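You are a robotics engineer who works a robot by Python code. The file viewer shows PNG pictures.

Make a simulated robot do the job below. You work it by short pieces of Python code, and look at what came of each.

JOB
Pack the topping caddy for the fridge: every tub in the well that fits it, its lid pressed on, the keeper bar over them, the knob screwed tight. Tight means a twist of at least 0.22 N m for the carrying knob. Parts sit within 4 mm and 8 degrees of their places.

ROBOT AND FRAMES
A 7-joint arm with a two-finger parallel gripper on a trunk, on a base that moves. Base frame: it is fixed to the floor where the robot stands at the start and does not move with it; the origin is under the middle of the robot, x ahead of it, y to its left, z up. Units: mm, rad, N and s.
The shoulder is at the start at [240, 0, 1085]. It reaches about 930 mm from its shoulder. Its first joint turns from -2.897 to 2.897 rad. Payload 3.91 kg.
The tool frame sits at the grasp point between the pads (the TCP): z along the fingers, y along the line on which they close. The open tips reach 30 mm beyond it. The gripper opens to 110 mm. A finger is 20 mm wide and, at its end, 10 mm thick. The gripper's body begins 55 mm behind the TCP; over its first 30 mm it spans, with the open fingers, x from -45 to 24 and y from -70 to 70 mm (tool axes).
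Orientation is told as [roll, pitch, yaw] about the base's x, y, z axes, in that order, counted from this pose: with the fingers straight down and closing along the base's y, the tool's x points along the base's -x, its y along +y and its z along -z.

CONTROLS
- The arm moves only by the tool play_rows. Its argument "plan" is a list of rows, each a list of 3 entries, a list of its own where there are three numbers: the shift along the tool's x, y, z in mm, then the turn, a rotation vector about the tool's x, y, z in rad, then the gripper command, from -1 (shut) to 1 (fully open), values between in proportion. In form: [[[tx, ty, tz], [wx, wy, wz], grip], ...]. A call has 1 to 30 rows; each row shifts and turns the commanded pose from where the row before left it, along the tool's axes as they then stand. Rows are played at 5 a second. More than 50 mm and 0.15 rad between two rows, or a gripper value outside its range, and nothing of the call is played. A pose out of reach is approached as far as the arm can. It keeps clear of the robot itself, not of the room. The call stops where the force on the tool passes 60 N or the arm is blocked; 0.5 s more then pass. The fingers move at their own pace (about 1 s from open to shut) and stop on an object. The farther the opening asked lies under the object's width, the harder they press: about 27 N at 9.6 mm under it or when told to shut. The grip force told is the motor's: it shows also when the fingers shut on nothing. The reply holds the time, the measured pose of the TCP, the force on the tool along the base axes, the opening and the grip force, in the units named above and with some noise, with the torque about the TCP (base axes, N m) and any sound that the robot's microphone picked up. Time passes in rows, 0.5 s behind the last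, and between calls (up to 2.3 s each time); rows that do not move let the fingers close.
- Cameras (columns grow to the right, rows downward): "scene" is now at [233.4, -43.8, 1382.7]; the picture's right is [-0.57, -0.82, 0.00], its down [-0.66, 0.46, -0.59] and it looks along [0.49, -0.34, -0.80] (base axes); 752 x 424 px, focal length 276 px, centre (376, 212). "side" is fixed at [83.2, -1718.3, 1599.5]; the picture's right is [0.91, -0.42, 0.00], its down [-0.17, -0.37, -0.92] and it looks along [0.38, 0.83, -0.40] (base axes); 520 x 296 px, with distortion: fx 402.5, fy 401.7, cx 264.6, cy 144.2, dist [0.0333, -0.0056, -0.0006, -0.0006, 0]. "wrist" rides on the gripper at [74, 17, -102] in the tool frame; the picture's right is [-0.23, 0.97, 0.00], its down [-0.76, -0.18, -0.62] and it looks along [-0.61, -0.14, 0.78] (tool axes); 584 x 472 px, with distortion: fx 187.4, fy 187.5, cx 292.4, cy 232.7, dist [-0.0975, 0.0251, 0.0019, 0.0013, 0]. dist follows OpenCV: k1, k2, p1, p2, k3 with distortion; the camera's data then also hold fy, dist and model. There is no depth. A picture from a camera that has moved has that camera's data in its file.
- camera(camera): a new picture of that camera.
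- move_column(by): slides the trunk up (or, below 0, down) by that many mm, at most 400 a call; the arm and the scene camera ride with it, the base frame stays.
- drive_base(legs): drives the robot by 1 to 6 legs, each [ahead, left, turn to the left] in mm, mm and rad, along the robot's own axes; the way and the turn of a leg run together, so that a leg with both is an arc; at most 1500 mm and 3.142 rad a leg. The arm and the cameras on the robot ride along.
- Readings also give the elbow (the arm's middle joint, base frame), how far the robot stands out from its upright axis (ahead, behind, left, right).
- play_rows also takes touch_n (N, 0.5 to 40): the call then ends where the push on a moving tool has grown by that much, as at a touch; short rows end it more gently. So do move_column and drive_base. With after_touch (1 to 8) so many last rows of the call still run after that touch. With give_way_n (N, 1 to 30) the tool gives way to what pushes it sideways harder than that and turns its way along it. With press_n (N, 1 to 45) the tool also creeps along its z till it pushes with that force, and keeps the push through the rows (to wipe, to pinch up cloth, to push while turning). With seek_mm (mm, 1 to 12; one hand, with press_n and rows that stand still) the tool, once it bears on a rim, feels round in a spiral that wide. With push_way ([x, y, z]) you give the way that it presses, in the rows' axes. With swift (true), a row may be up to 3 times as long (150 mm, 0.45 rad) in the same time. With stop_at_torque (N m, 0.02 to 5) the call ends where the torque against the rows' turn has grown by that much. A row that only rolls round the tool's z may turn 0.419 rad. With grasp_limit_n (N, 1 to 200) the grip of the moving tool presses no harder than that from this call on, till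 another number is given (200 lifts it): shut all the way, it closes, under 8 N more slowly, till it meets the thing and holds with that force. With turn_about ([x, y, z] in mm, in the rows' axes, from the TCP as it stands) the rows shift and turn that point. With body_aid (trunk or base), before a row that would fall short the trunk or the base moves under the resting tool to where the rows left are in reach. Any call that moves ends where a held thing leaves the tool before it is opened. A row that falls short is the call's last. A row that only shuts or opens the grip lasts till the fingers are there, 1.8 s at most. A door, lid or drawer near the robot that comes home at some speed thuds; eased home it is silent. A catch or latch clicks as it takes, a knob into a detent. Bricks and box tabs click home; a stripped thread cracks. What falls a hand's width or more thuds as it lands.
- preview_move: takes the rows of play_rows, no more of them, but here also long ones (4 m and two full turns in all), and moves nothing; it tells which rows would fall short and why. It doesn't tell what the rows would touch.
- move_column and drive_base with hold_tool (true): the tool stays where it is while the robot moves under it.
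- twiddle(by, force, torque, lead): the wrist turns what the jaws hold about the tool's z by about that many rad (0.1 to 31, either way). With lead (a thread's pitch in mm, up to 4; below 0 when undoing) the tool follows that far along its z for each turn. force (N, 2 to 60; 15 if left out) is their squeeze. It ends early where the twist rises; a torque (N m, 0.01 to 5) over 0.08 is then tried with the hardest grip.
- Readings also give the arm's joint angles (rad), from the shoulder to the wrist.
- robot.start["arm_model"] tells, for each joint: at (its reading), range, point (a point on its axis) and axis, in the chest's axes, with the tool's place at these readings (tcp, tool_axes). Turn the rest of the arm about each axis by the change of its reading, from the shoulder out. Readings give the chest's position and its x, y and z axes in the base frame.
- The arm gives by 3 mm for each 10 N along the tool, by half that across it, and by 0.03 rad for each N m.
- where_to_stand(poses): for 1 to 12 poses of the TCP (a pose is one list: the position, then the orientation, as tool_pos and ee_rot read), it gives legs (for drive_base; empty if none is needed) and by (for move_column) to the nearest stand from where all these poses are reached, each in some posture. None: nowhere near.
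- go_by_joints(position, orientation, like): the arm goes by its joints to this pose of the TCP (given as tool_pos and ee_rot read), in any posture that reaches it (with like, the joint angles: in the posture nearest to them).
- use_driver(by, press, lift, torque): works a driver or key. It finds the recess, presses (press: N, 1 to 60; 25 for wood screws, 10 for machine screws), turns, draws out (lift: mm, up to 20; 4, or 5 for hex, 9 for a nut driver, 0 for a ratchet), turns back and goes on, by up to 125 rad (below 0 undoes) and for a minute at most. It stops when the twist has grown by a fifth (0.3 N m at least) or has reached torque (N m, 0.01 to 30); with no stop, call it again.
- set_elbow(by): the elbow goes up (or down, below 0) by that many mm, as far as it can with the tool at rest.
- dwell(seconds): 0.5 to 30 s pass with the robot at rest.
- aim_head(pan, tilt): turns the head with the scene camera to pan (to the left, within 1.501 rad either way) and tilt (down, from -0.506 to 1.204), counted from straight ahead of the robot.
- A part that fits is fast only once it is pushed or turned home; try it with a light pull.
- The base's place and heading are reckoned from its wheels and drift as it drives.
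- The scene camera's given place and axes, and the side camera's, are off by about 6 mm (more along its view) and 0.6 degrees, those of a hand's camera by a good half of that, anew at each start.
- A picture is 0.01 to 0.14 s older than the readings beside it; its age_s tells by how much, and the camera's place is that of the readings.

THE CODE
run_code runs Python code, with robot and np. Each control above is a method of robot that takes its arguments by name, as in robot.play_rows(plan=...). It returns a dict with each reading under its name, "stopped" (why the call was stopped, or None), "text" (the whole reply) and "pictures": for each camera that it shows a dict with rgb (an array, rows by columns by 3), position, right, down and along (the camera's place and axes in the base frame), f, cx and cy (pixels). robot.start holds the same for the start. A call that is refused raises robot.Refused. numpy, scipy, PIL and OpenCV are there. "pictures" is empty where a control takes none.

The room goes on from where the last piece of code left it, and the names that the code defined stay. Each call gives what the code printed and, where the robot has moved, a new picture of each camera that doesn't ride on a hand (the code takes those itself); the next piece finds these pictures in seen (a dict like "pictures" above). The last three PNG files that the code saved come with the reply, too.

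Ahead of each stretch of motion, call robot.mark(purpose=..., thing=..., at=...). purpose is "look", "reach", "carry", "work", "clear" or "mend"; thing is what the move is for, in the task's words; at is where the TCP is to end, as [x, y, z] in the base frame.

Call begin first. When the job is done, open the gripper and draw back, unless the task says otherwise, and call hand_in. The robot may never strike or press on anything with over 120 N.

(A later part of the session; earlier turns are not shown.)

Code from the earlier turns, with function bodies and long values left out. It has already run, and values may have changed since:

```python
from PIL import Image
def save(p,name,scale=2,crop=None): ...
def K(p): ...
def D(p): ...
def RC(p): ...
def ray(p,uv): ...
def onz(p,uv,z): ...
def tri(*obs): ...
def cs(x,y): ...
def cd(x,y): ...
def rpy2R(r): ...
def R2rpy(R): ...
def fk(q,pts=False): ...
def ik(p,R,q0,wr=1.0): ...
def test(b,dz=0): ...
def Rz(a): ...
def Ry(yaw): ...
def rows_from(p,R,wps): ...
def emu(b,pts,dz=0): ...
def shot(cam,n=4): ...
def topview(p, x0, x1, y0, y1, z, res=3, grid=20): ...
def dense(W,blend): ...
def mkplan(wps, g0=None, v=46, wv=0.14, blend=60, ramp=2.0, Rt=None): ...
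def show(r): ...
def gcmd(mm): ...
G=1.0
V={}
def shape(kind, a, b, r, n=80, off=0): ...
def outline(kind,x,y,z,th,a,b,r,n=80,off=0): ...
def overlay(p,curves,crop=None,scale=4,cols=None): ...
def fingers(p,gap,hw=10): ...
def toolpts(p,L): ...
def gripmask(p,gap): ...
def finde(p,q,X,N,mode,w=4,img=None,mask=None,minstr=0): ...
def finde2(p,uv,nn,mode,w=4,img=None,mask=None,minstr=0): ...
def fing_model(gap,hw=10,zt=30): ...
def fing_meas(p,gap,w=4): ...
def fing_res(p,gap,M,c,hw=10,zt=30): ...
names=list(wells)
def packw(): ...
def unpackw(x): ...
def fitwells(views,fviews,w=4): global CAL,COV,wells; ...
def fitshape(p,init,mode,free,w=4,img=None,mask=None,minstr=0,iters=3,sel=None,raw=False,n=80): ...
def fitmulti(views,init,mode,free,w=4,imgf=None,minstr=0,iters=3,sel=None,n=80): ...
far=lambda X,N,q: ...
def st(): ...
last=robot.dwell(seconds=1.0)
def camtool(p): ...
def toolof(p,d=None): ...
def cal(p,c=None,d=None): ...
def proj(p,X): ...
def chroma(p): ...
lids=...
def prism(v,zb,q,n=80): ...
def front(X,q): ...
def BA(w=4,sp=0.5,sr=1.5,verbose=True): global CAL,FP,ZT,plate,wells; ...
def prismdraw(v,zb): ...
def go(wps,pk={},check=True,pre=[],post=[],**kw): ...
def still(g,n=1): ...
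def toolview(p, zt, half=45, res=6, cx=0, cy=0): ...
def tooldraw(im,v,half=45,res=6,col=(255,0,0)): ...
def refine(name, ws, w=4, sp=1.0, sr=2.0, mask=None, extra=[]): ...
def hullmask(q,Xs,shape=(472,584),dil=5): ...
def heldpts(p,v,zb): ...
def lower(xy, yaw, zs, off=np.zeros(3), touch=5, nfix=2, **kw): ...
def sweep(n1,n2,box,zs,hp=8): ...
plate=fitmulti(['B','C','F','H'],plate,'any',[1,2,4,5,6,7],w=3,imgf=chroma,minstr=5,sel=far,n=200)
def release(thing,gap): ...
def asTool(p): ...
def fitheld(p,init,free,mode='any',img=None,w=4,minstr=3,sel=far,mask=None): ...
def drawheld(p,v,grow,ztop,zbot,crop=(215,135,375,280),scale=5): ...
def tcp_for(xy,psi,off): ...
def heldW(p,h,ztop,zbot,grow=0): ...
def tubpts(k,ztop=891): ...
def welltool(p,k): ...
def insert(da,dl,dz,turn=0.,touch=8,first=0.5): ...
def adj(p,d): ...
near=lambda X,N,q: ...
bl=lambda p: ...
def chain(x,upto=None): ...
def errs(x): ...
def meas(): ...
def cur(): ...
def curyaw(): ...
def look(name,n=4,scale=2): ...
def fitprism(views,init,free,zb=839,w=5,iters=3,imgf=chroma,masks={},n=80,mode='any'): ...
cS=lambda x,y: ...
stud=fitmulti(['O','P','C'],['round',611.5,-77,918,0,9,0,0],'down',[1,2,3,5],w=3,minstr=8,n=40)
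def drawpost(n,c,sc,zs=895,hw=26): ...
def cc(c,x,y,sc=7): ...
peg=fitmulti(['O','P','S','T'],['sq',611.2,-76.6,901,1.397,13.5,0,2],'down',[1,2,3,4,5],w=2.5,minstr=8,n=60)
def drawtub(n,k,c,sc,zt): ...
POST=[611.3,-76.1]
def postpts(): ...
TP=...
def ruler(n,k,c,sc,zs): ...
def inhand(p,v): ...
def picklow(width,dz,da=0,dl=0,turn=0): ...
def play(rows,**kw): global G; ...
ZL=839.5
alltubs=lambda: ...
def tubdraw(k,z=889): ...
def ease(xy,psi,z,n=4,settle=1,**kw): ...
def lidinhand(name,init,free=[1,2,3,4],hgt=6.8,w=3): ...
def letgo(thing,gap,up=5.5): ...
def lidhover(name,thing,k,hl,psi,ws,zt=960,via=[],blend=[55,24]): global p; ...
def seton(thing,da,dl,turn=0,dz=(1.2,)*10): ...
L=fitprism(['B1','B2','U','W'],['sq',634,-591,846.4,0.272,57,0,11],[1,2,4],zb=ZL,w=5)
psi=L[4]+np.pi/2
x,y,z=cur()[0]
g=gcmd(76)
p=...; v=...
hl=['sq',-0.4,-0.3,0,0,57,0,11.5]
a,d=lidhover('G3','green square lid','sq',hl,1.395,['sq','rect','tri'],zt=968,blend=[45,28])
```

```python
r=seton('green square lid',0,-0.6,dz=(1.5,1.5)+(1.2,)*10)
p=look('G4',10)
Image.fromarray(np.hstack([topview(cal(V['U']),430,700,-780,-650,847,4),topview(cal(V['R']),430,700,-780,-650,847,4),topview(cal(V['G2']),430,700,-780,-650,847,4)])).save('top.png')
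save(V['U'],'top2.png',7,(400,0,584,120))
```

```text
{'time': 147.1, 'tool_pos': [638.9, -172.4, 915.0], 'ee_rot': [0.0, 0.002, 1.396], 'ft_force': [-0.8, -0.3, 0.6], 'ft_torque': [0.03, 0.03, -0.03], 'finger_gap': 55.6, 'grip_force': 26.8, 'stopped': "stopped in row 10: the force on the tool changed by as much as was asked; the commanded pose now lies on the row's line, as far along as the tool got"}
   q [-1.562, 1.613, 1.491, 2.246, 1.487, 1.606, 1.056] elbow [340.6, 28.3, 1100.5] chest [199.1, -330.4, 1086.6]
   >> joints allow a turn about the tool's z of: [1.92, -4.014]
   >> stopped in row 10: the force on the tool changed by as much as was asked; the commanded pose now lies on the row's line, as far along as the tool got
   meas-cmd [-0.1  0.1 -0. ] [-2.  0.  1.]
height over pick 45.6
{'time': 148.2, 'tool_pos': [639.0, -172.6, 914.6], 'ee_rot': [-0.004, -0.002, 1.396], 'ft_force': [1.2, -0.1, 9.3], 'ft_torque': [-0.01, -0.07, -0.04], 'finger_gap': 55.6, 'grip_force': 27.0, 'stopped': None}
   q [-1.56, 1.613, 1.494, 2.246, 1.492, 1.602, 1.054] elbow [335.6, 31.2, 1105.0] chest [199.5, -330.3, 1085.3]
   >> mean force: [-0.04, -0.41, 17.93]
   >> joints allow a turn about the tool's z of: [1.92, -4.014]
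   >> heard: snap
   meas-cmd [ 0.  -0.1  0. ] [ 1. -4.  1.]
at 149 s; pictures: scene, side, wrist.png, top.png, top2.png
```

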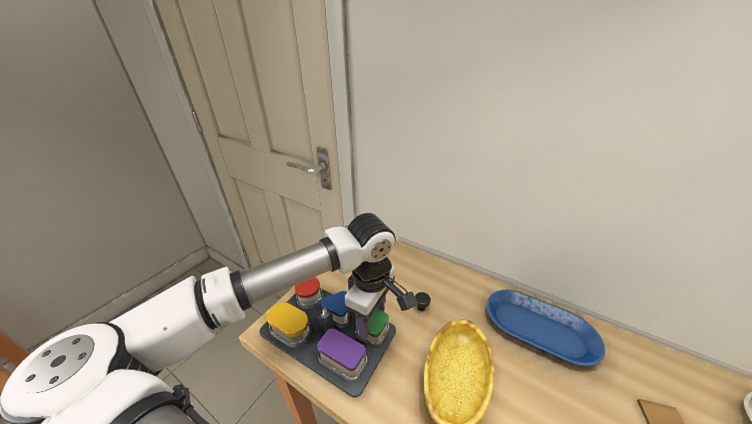

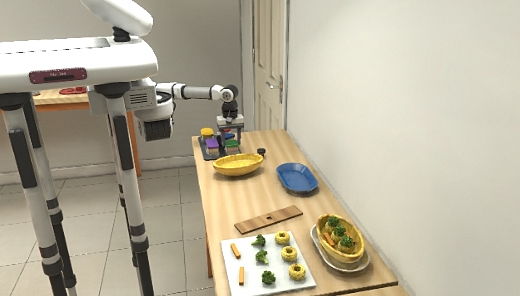

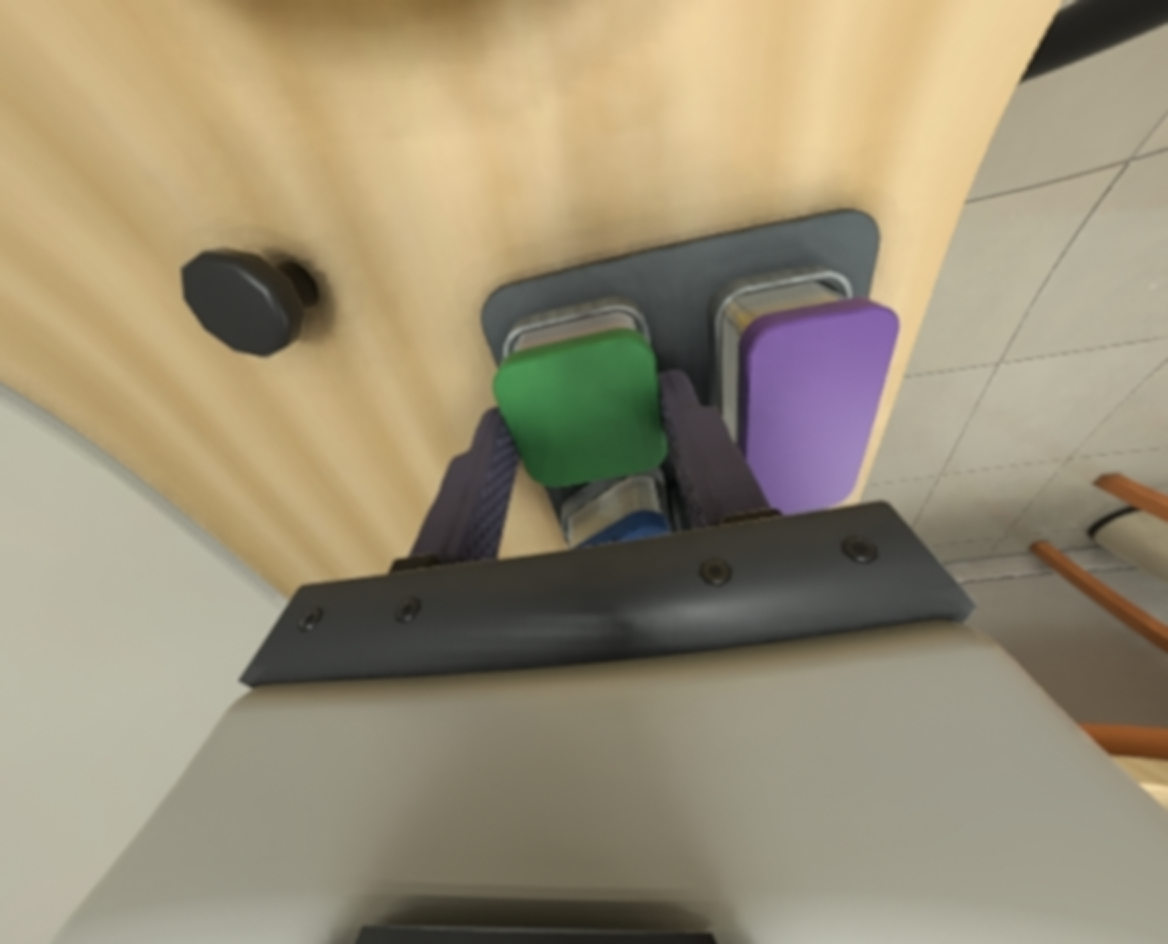

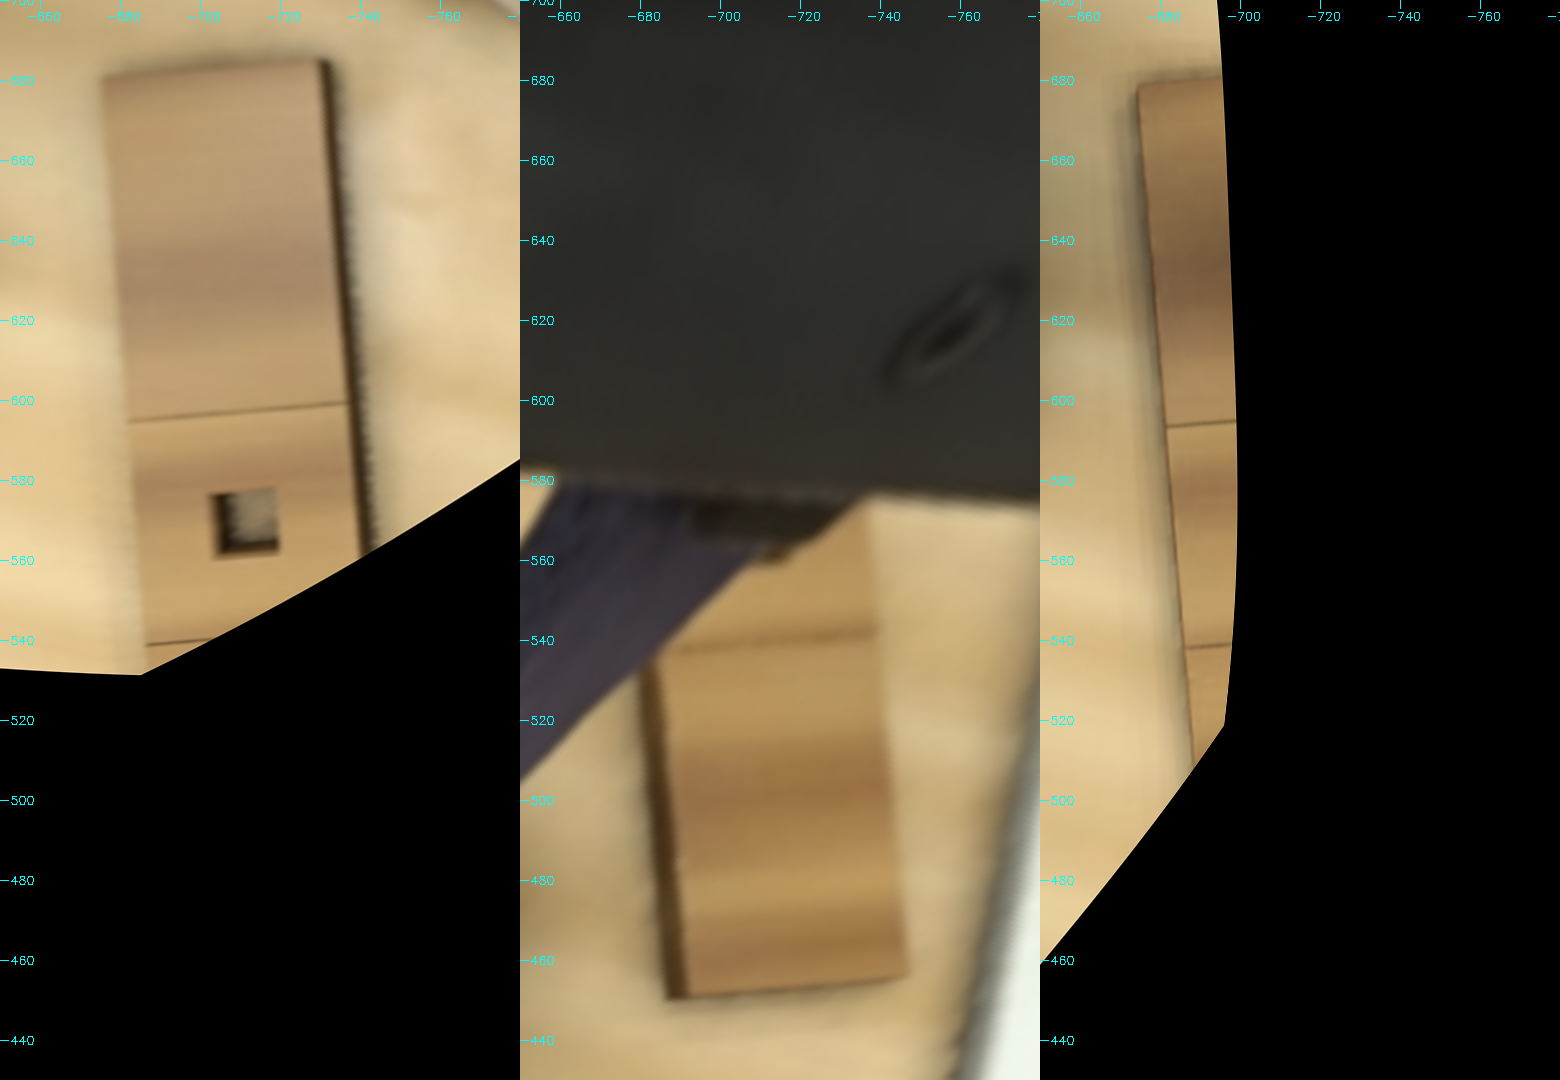

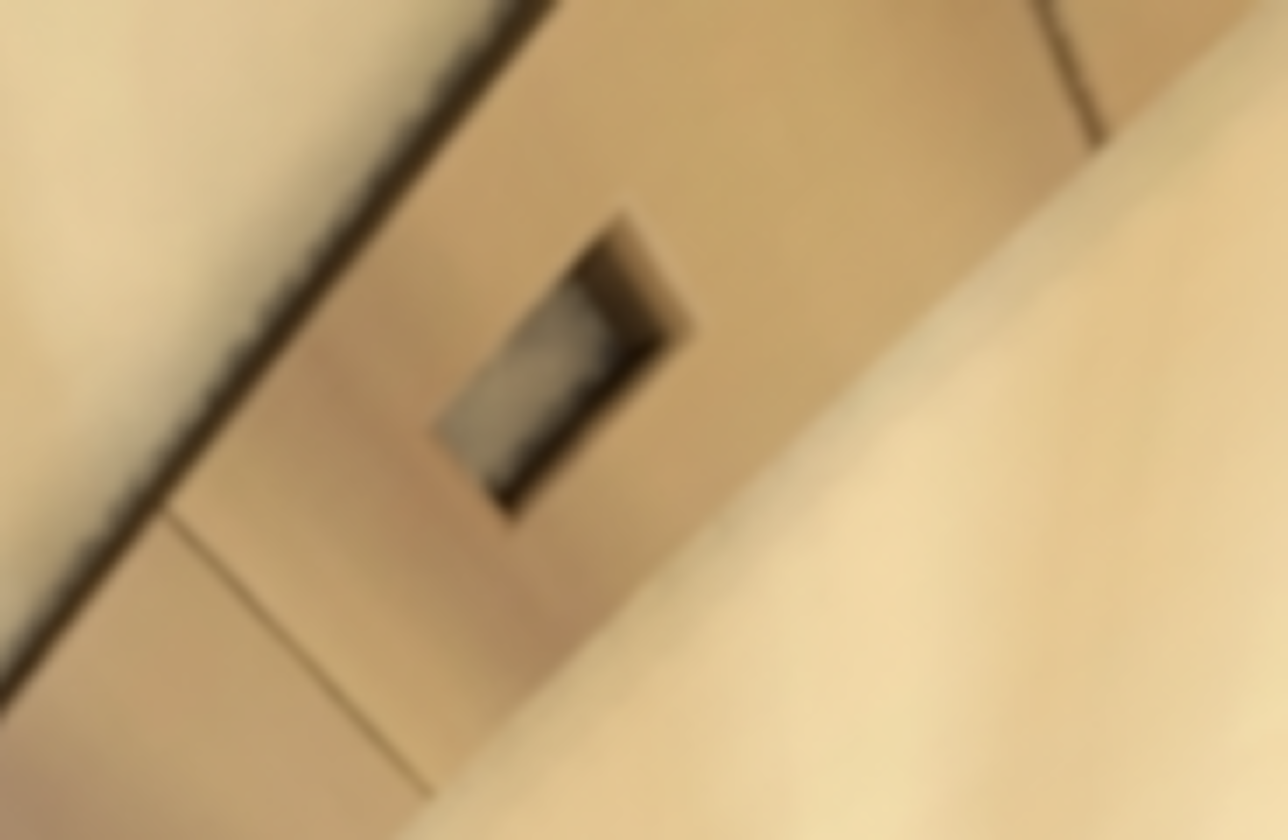

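```python
letgo('green square lid',64,up=5)
x,y,z=cur()[0]
robot.mark(purpose='reach',thing='keeper bar',at=[568,-711,870])
g=gcmd(76)
go([[x,y,968,1.39,G],[568.3,-711.2,962,0.070,g],[568.3,-711.2,877.5,0.070,g]],blend=[25,50],v=47,ramp=2.5,post=still(g))
p=look('K1',14)
Image.fromarray(np.hstack([toolview(p,toolof(p)[0][2]-845.7,50,8)])).save('top.png')
```

```text
{'time': 149.5, 'tool_pos': [637.8, -172.9, 912.0], 'ee_rot': [-0.002, -0.001, 1.396], 'ft_force': [0.3, 0.0, -0.1], 'ft_torque': [0.01, -0.01, -0.01], 'finger_gap': 63.9, 'grip_force': 0.1, 'stopped': None}
   q [-1.562, 1.611, 1.497, 2.25, 1.494, 1.6, 1.054] elbow [335.6, 31.2, 1105.0] chest [200.3, -328.5, 1086.5]
   >> joints allow a turn about the tool's z of: [1.92, -4.014]
   meas-cmd [-1.2 -0.4 -7.6] [ 1. -2.  1.]
18 rows
{'time': 153.3, 'tool_pos': [568.1, -713.2, 875.5], 'ee_rot': [0.002, -0.003, 0.068], 'ft_force': [-0.5, -0.9, 0.1], 'ft_torque': [0.0, 0.01, 0.04], 'finger_gap': 74.7, 'grip_force': 0.0, 'stopped': None}
   q [0.002, 1.682, 1.66, 1.929, 1.497, 1.452, 1.152] elbow [654.2, -364.9, 1123.1] chest [200.5, -328.6, 1086.6]
   >> joints allow a turn about the tool's z of: [1.745, -4.189]
   meas-cmd [-0.2 -2.  -2. ] [ 2. -3. -2.]
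at 153 s; pictures: scene, side, wrist.png, top.png
```

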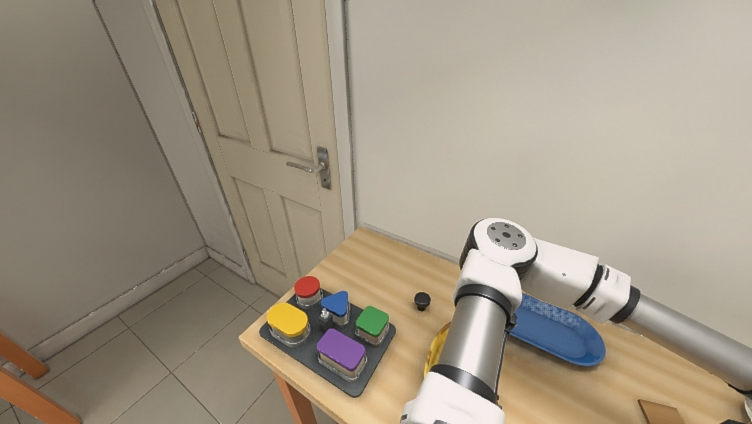

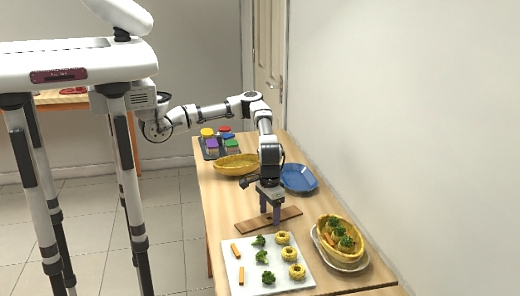

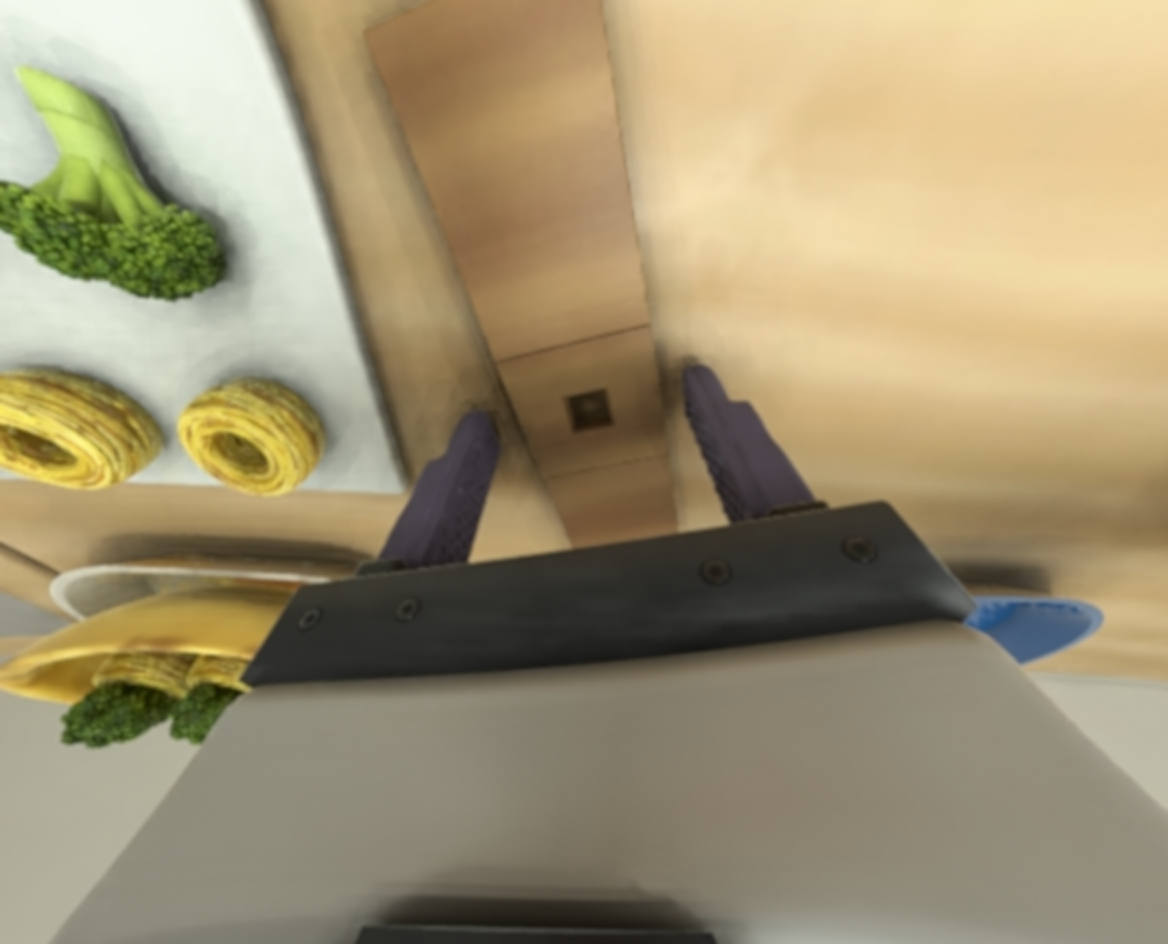

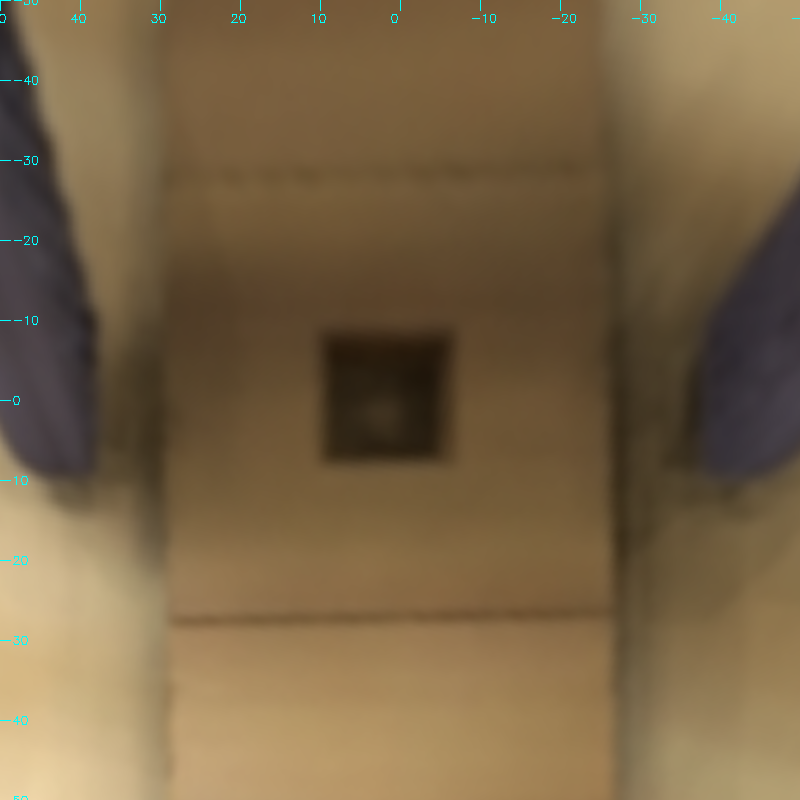

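```python
r=picklow(55,[2,1.5,1.2,1.2,1.2,1.2,1.2,1.2,1.2],turn=0.006)
p=look('K2',16);z0=last['tool_pos'][2]
hh=fitheld(p,['sq',0,0,845.7-z0,0,16.2,0,0.5],[1,2,4,5],mode='up',w=3,sel=None,minstr=2)
Image.fromarray(np.hstack([toolview(p,z0-845.7,50,8)])).save('top.png')
```

```text
{'time': 156.1, 'tool_pos': [568.5, -711.1, 870.4], 'ee_rot': [-0.001, -0.005, 0.076], 'ft_force': [-0.2, -0.5, -0.1], 'ft_torque': [0.0, 0.06, 0.03], 'finger_gap': 55.4, 'grip_force': 27.1, 'stopped': None}
   q [-0.003, 1.677, 1.67, 1.936, 1.51, 1.442, 1.14] elbow [658.2, -365.8, 1121.3] chest [200.4, -328.5, 1086.6]
   >> joints allow a turn about the tool's z of: [1.745, -4.189]
   >> a touch in row 7; it went on from row 10
   meas-cmd [0.2 0.2 4.1] [-1. -5.  0.]
in hand (ahead,left,up,turn..) [  0.84    0.315 -24.7     0.008  15.543   0.      0.5  ] 0.71 80
at 156 s; pictures: scene, side, wrist.png, top.png
```

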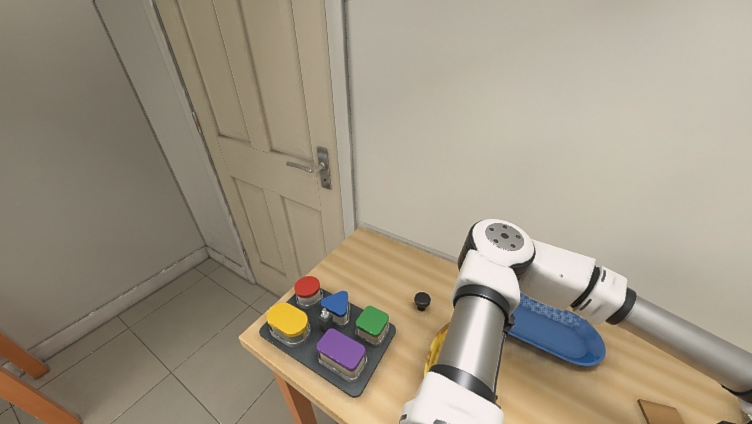

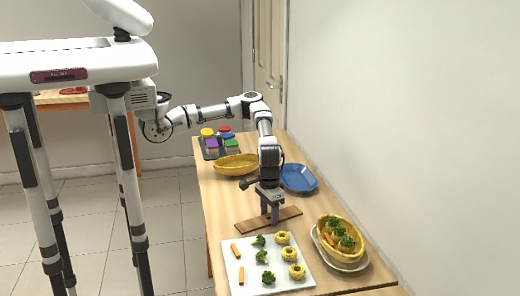

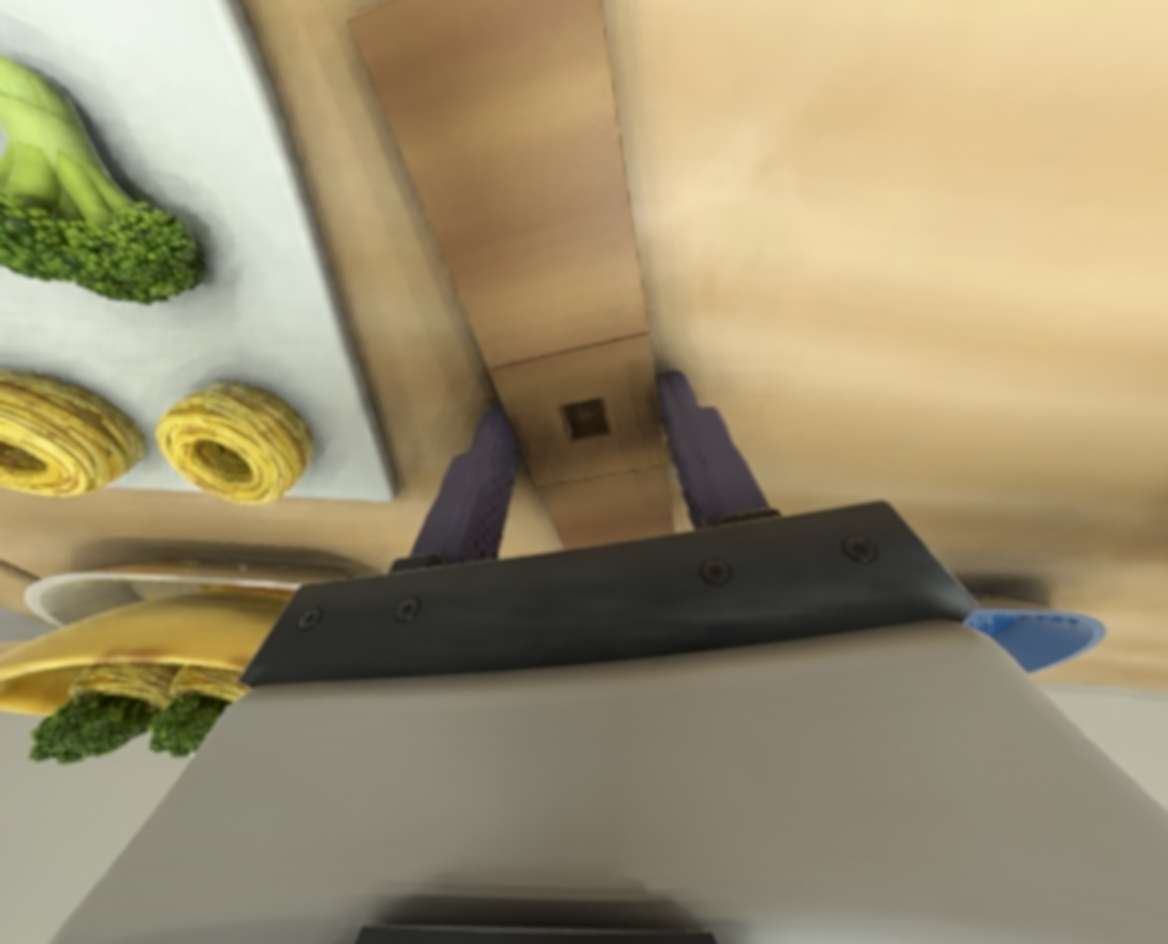

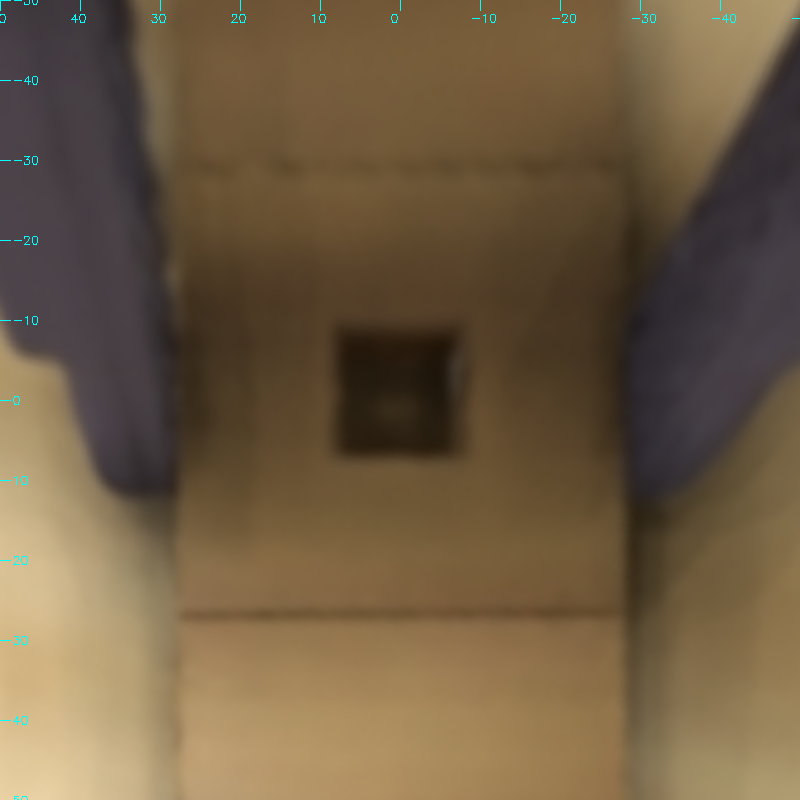

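```python
hb=[1.3,-0.1];psi=1.397;T=tcp_for(POST,psi,hb);x,y,z=cur()[0]
robot.mark(purpose='carry',thing='keeper bar',at=[round(T[0]),round(T[1]),926])
go([[x,y,985,0.10,G],[640,-380,992,0.85,G],[T[0],T[1],988,psi,G],[T[0],T[1],959,psi,G]],blend=[45,150,24],v=44,ramp=2.5,post=[[[0,0,d],[0,0,0],G] for d in(2,1.5,1,1)]+still(G))
p=look('K3',16)
barh=['rect',1.3,0,0,0,230,57,1]
LW={'rect':['rect',561.5,-136.6,892,1.398,90,50.1,11],'stad':['stad',581.0,-0.4,892,1.40,96,56.5,0],'round':['round',671,5,892,0,59.8,0,0],'tri':['tri',651,-83.5,892,-0.172,24,0,13],'sq':['sq',638.7,-172.9,892,1.396,57,0,11.5]}
t,R=refine('K3',names,mask=hullmask(cal(p),[postpts()]+[np.vstack(prismdraw(v,860)) for v in LW.values()]+[heldW(p,barh,-24,-31)]))
a,d=inhand(p,['sq',*POST,901,1.397])
Image.fromarray(overlay(cal(p),[outline(*v)[0] for v in LW.values()]+[outline(*stud,n=30)[0],outline(*plate,n=200)[0]],(100,0,500,290),3)).save('top.png')
Image.fromarray(np.hstack([overlay(cal(p),c,(265,180,320,235),12) for c in([],[outline(*stud,n=30)[0],outline(*peg,n=40)[0]])])).save('top2.png')
```

```text
25 rows
{'time': 161.2, 'tool_pos': [610.2, -77.0, 953.0], 'ee_rot': [0.0, 0.002, 1.393], 'ft_force': [-0.2, -0.6, -0.6], 'ft_torque': [-0.02, -0.01, 0.0], 'finger_gap': 54.9, 'grip_force': 27.1, 'stopped': None}
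   q [-1.761, 1.665, 1.403, 2.138, 1.398, 1.658, 1.353] elbow [267.1, 27.7, 1122.0] chest [199.9, -329.1, 1080.7]
   >> joints allow a turn about the tool's z of: [1.571, -3.491]
   meas-cmd [-0.8  0.4 -0.5] [-2.  0. -4.]
refined [610.477 -77.273 953.407] [-0.     0.     1.396] vs reading [ 0.277 -0.273  0.407] n [0, 0, 0, 0, 0, 36] med 0.25
from hand (ahead,left,up) [  1.321  -0.582 -52.406] turn 0.001
at 161 s; pictures: scene, side, wrist.png, top.png, top2.png
```

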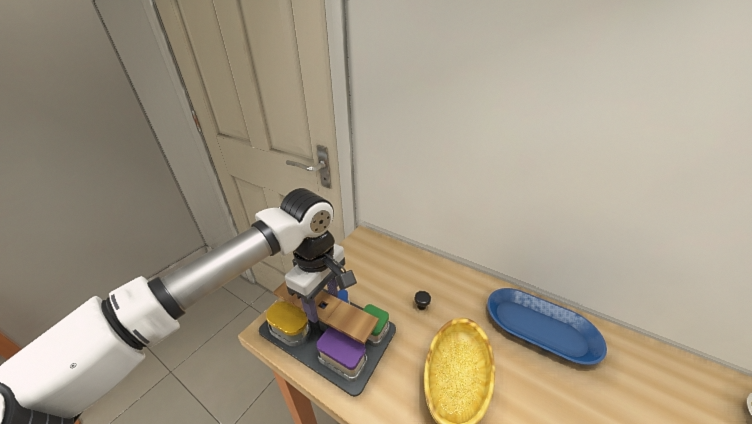

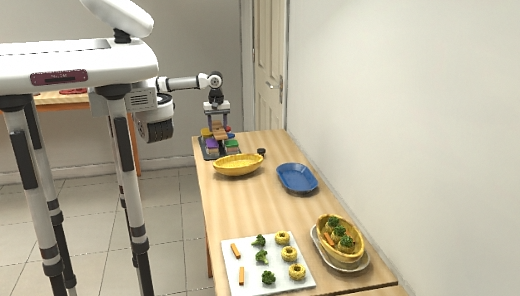

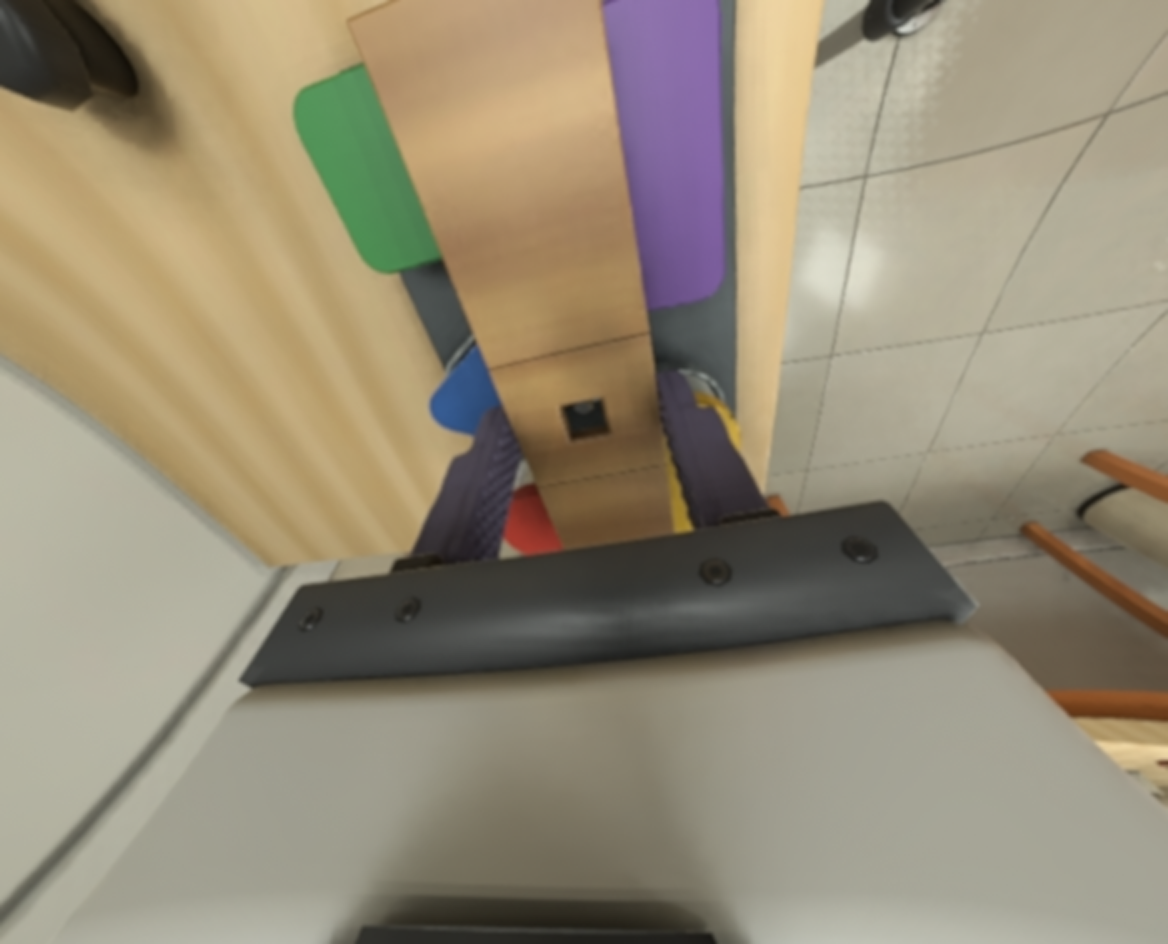

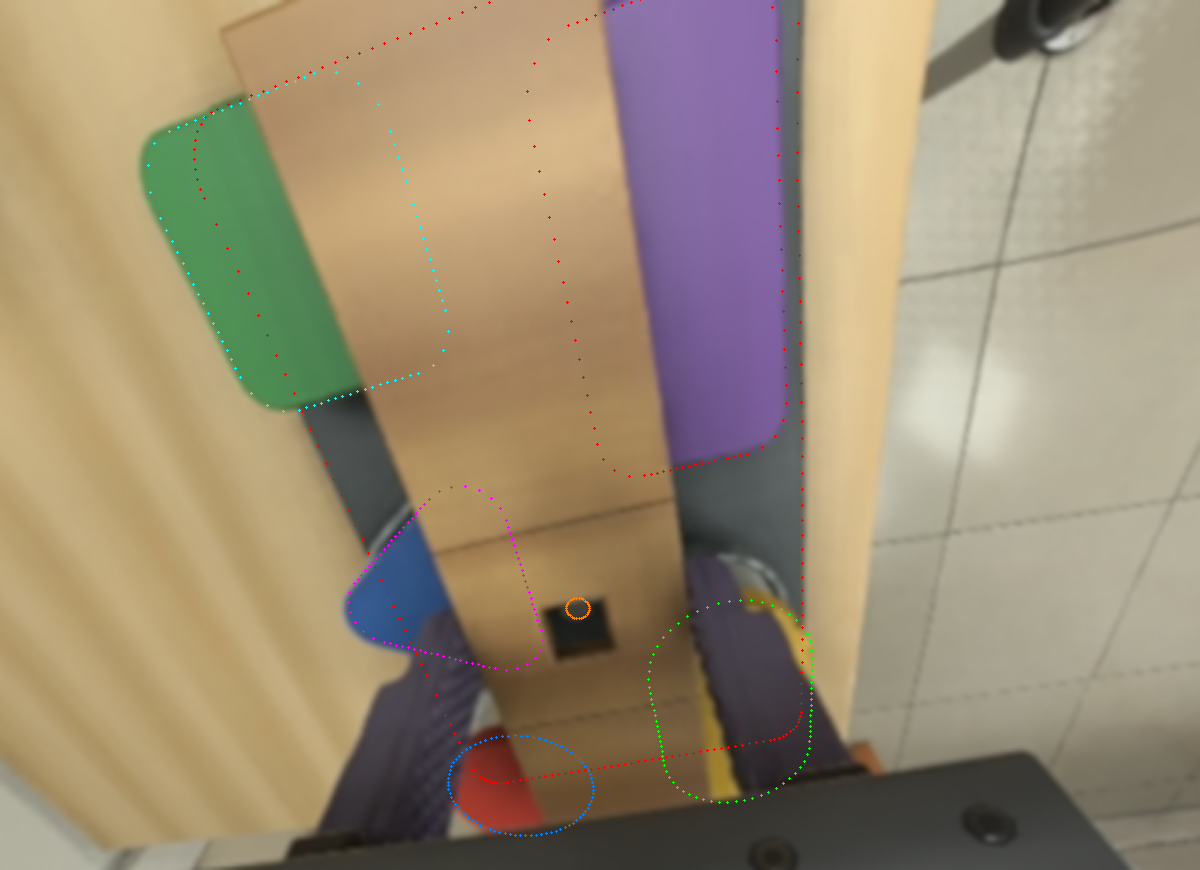

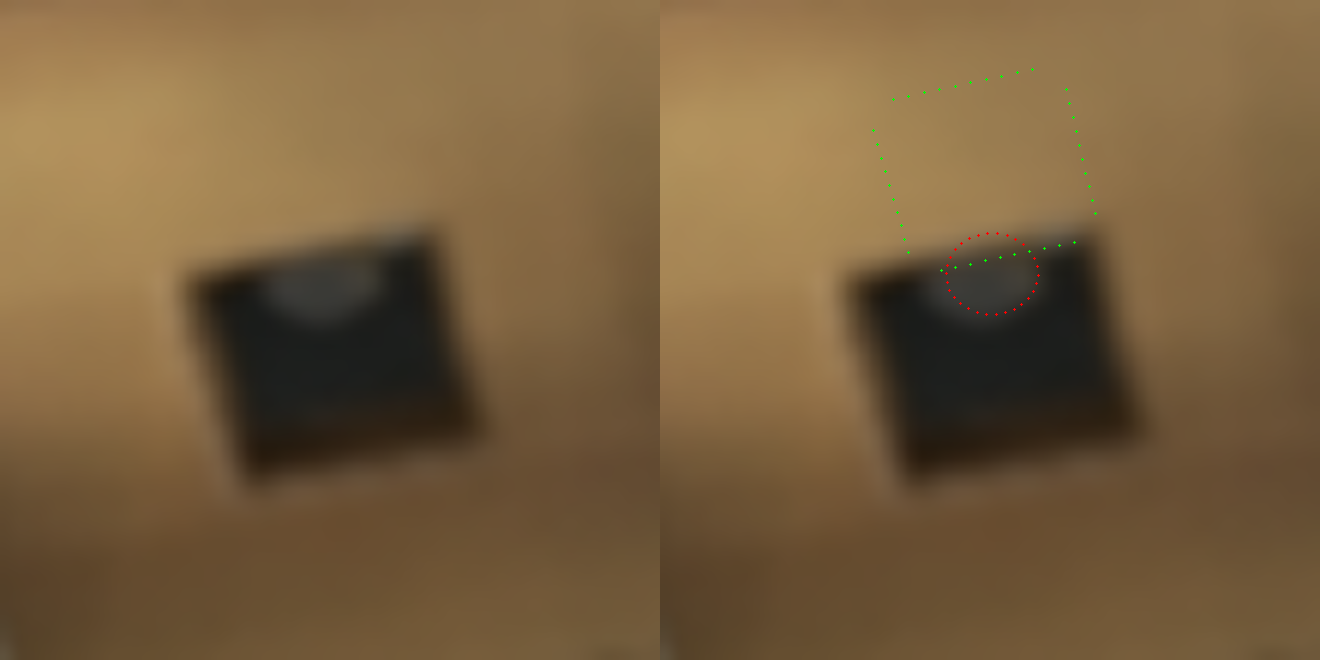

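```python
r=insert(0,-0.5,[4,4.5,4.5,3,2,1.5,1.5,1.5,1.5,1.5,1.5,1.5,1.5,1.5],touch=5,first=1.5)
print('height over pick',r['tool_pos'][2]-z0)
p=look('K4',16)
Image.fromarray(np.hstack([toolview(p,24.7,30,12)])).save('top.png')
scn=shot('scene',12);save(scn,'scene.png',8,(255,260,405,400))
```

```text
{'time': 163.6, 'tool_pos': [612.5, -76.4, 933.0], 'ee_rot': [0.0, 0.002, 1.393], 'ft_force': [-0.9, 0.3, 0.5], 'ft_torque': [0.05, 0.03, 0.0], 'finger_gap': 54.9, 'grip_force': 27.2, 'stopped': "stopped in row 9: the force on the tool changed by as much as was asked; the commanded pose now lies on the row's line, as far along as the tool got"}
   q [-1.758, 1.642, 1.45, 2.143, 1.443, 1.634, 1.351] elbow [269.8, 32.2, 1111.7] chest [199.7, -329.1, 1080.7]
   >> joints allow a turn about the tool's z of: [1.571, -4.189]
   >> stopped in row 9: the force on the tool changed by as much as was asked; the commanded pose now lies on the row's line, as far along as the tool got
   meas-cmd [ 1.1  1.  -0. ] [-2.  0. -4.]
height over pick 62.60000000000002
at 164 s; pictures: scene, side, wrist.png, top.png, scene.png
```

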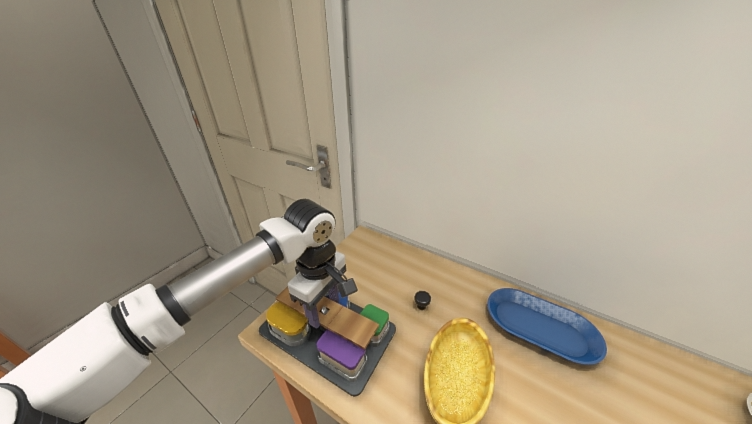

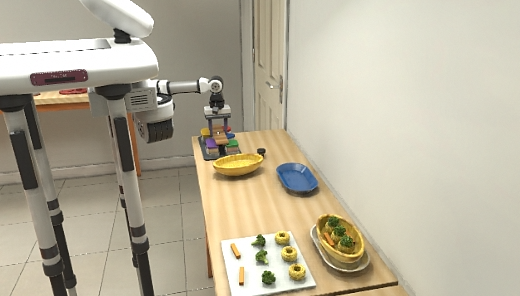

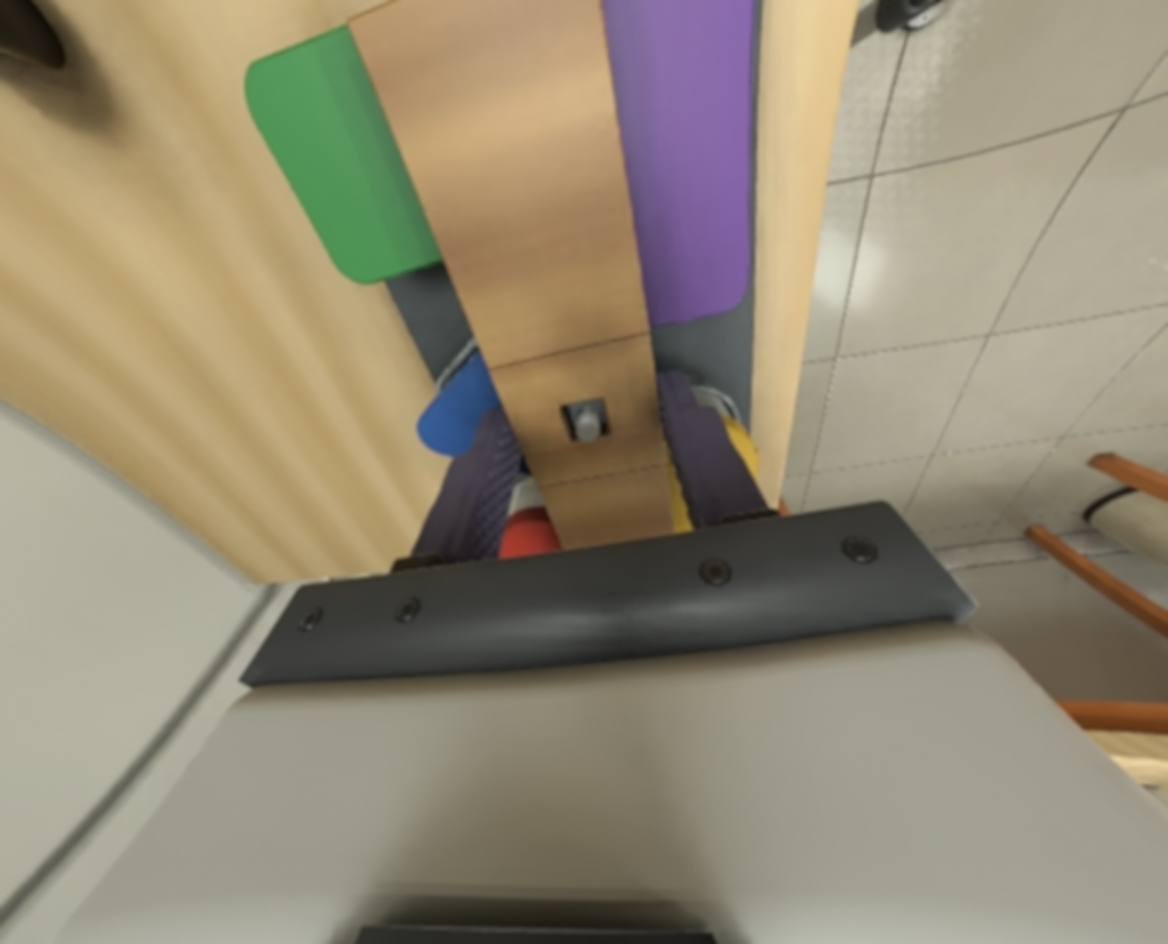

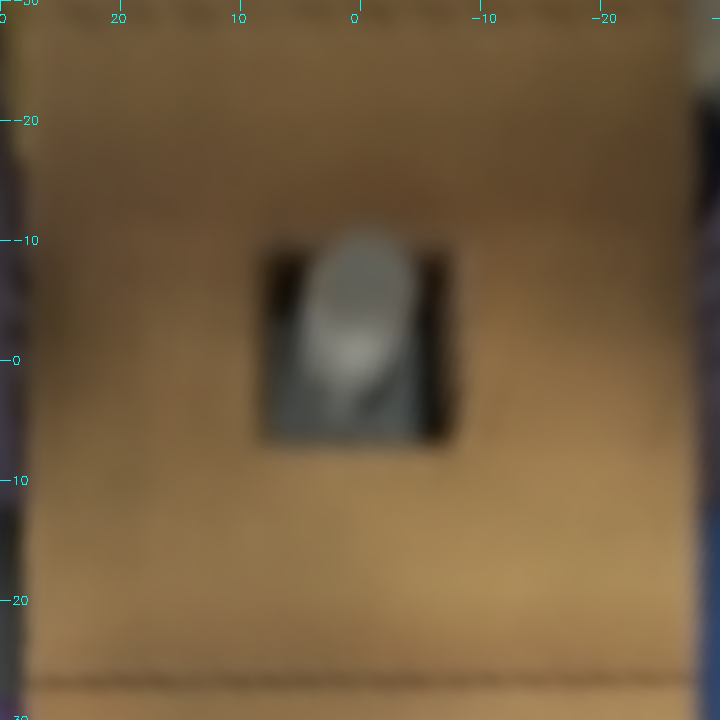

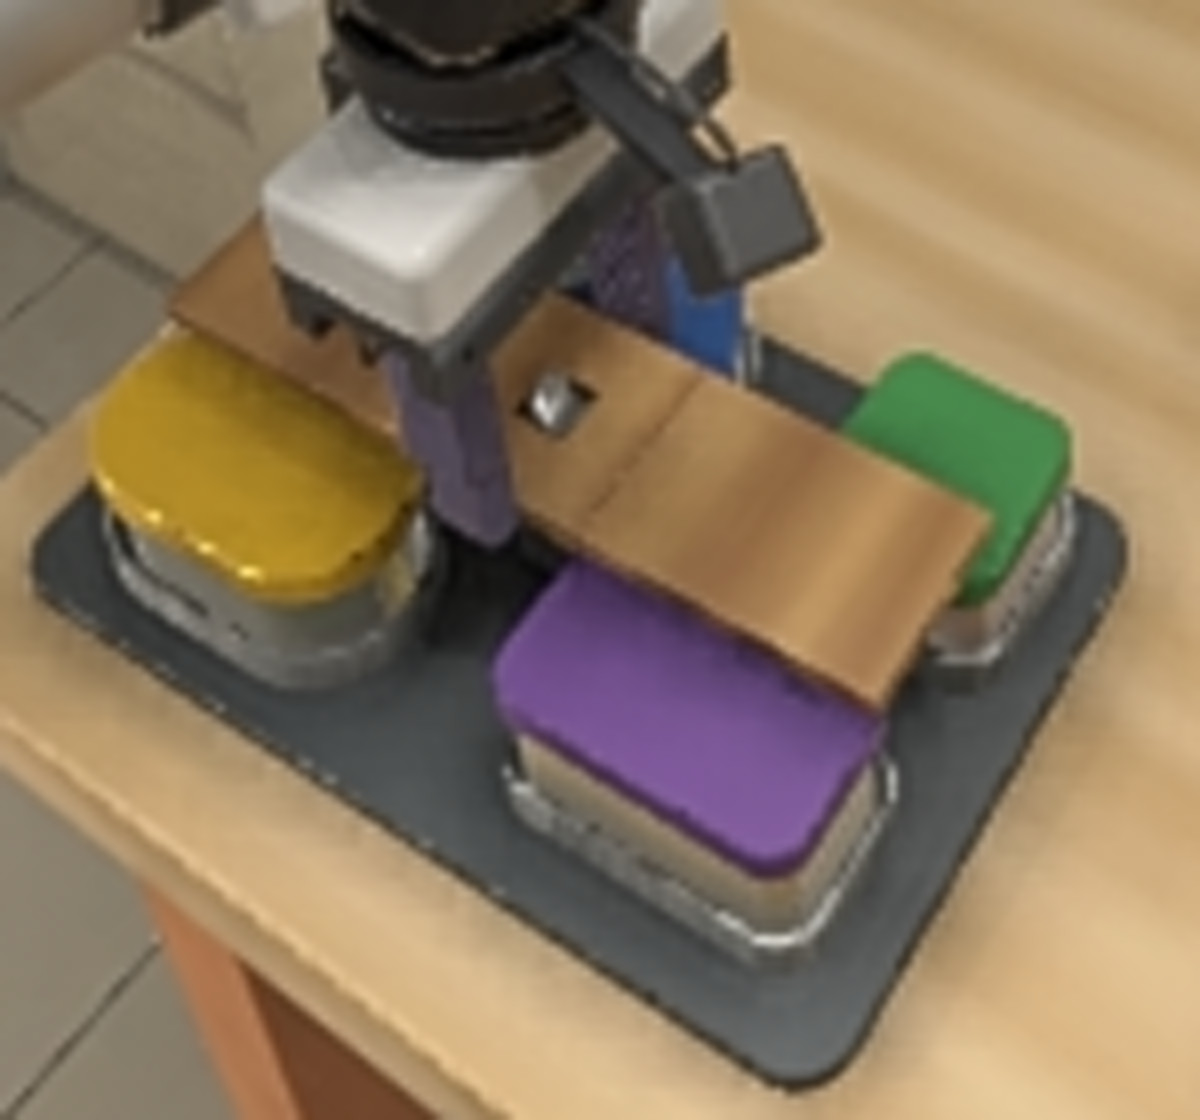

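```python
rows=[[[-0.1,1.0,-0.6],[0,0,-0.002],G],[[0,0,0],[0,0,0],G]]+[[[0,0,d],[0,0,0],G] for d in(1,1.2,1.5,1.5,1.5,1.2,1.2,1.2,1.2,1.2)]
r=play(rows,touch_n=6)
print('height over pick',r['tool_pos'][2]-z0)
p=look('K5',16)
Image.fromarray(np.hstack([toolview(p,24.7,30,12)])).save('top.png')
scn=shot('scene',12);save(scn,'scene.png',8,(255,260,405,400))
```

```text
{'time': 166.0, 'tool_pos': [611.1, -76.8, 928.1], 'ee_rot': [0.0, 0.002, 1.393], 'ft_force': [0.3, 0.4, 0.1], 'ft_torque': [0.01, -0.02, -0.01], 'finger_gap': 54.9, 'grip_force': 26.5, 'stopped': "stopped in row 9: the force on the tool changed by as much as was asked; the commanded pose now lies on the row's line, as far along as the tool got"}
   q [-1.763, 1.637, 1.459, 2.149, 1.452, 1.627, 1.353] elbow [267.0, 32.8, 1106.0] chest [199.8, -329.1, 1080.7]
   >> joints allow a turn about the tool's z of: [1.571, -4.363]
   >> stopped in row 9: the force on the tool changed by as much as was asked; the commanded pose now lies on the row's line, as far along as the tool got
   meas-cmd [ 0.6  0.3 -0. ] [-2.  0. -6.]
height over pick 57.700000000000045
at 166 s; pictures: scene, side, wrist.png, top.png, scene.png
```

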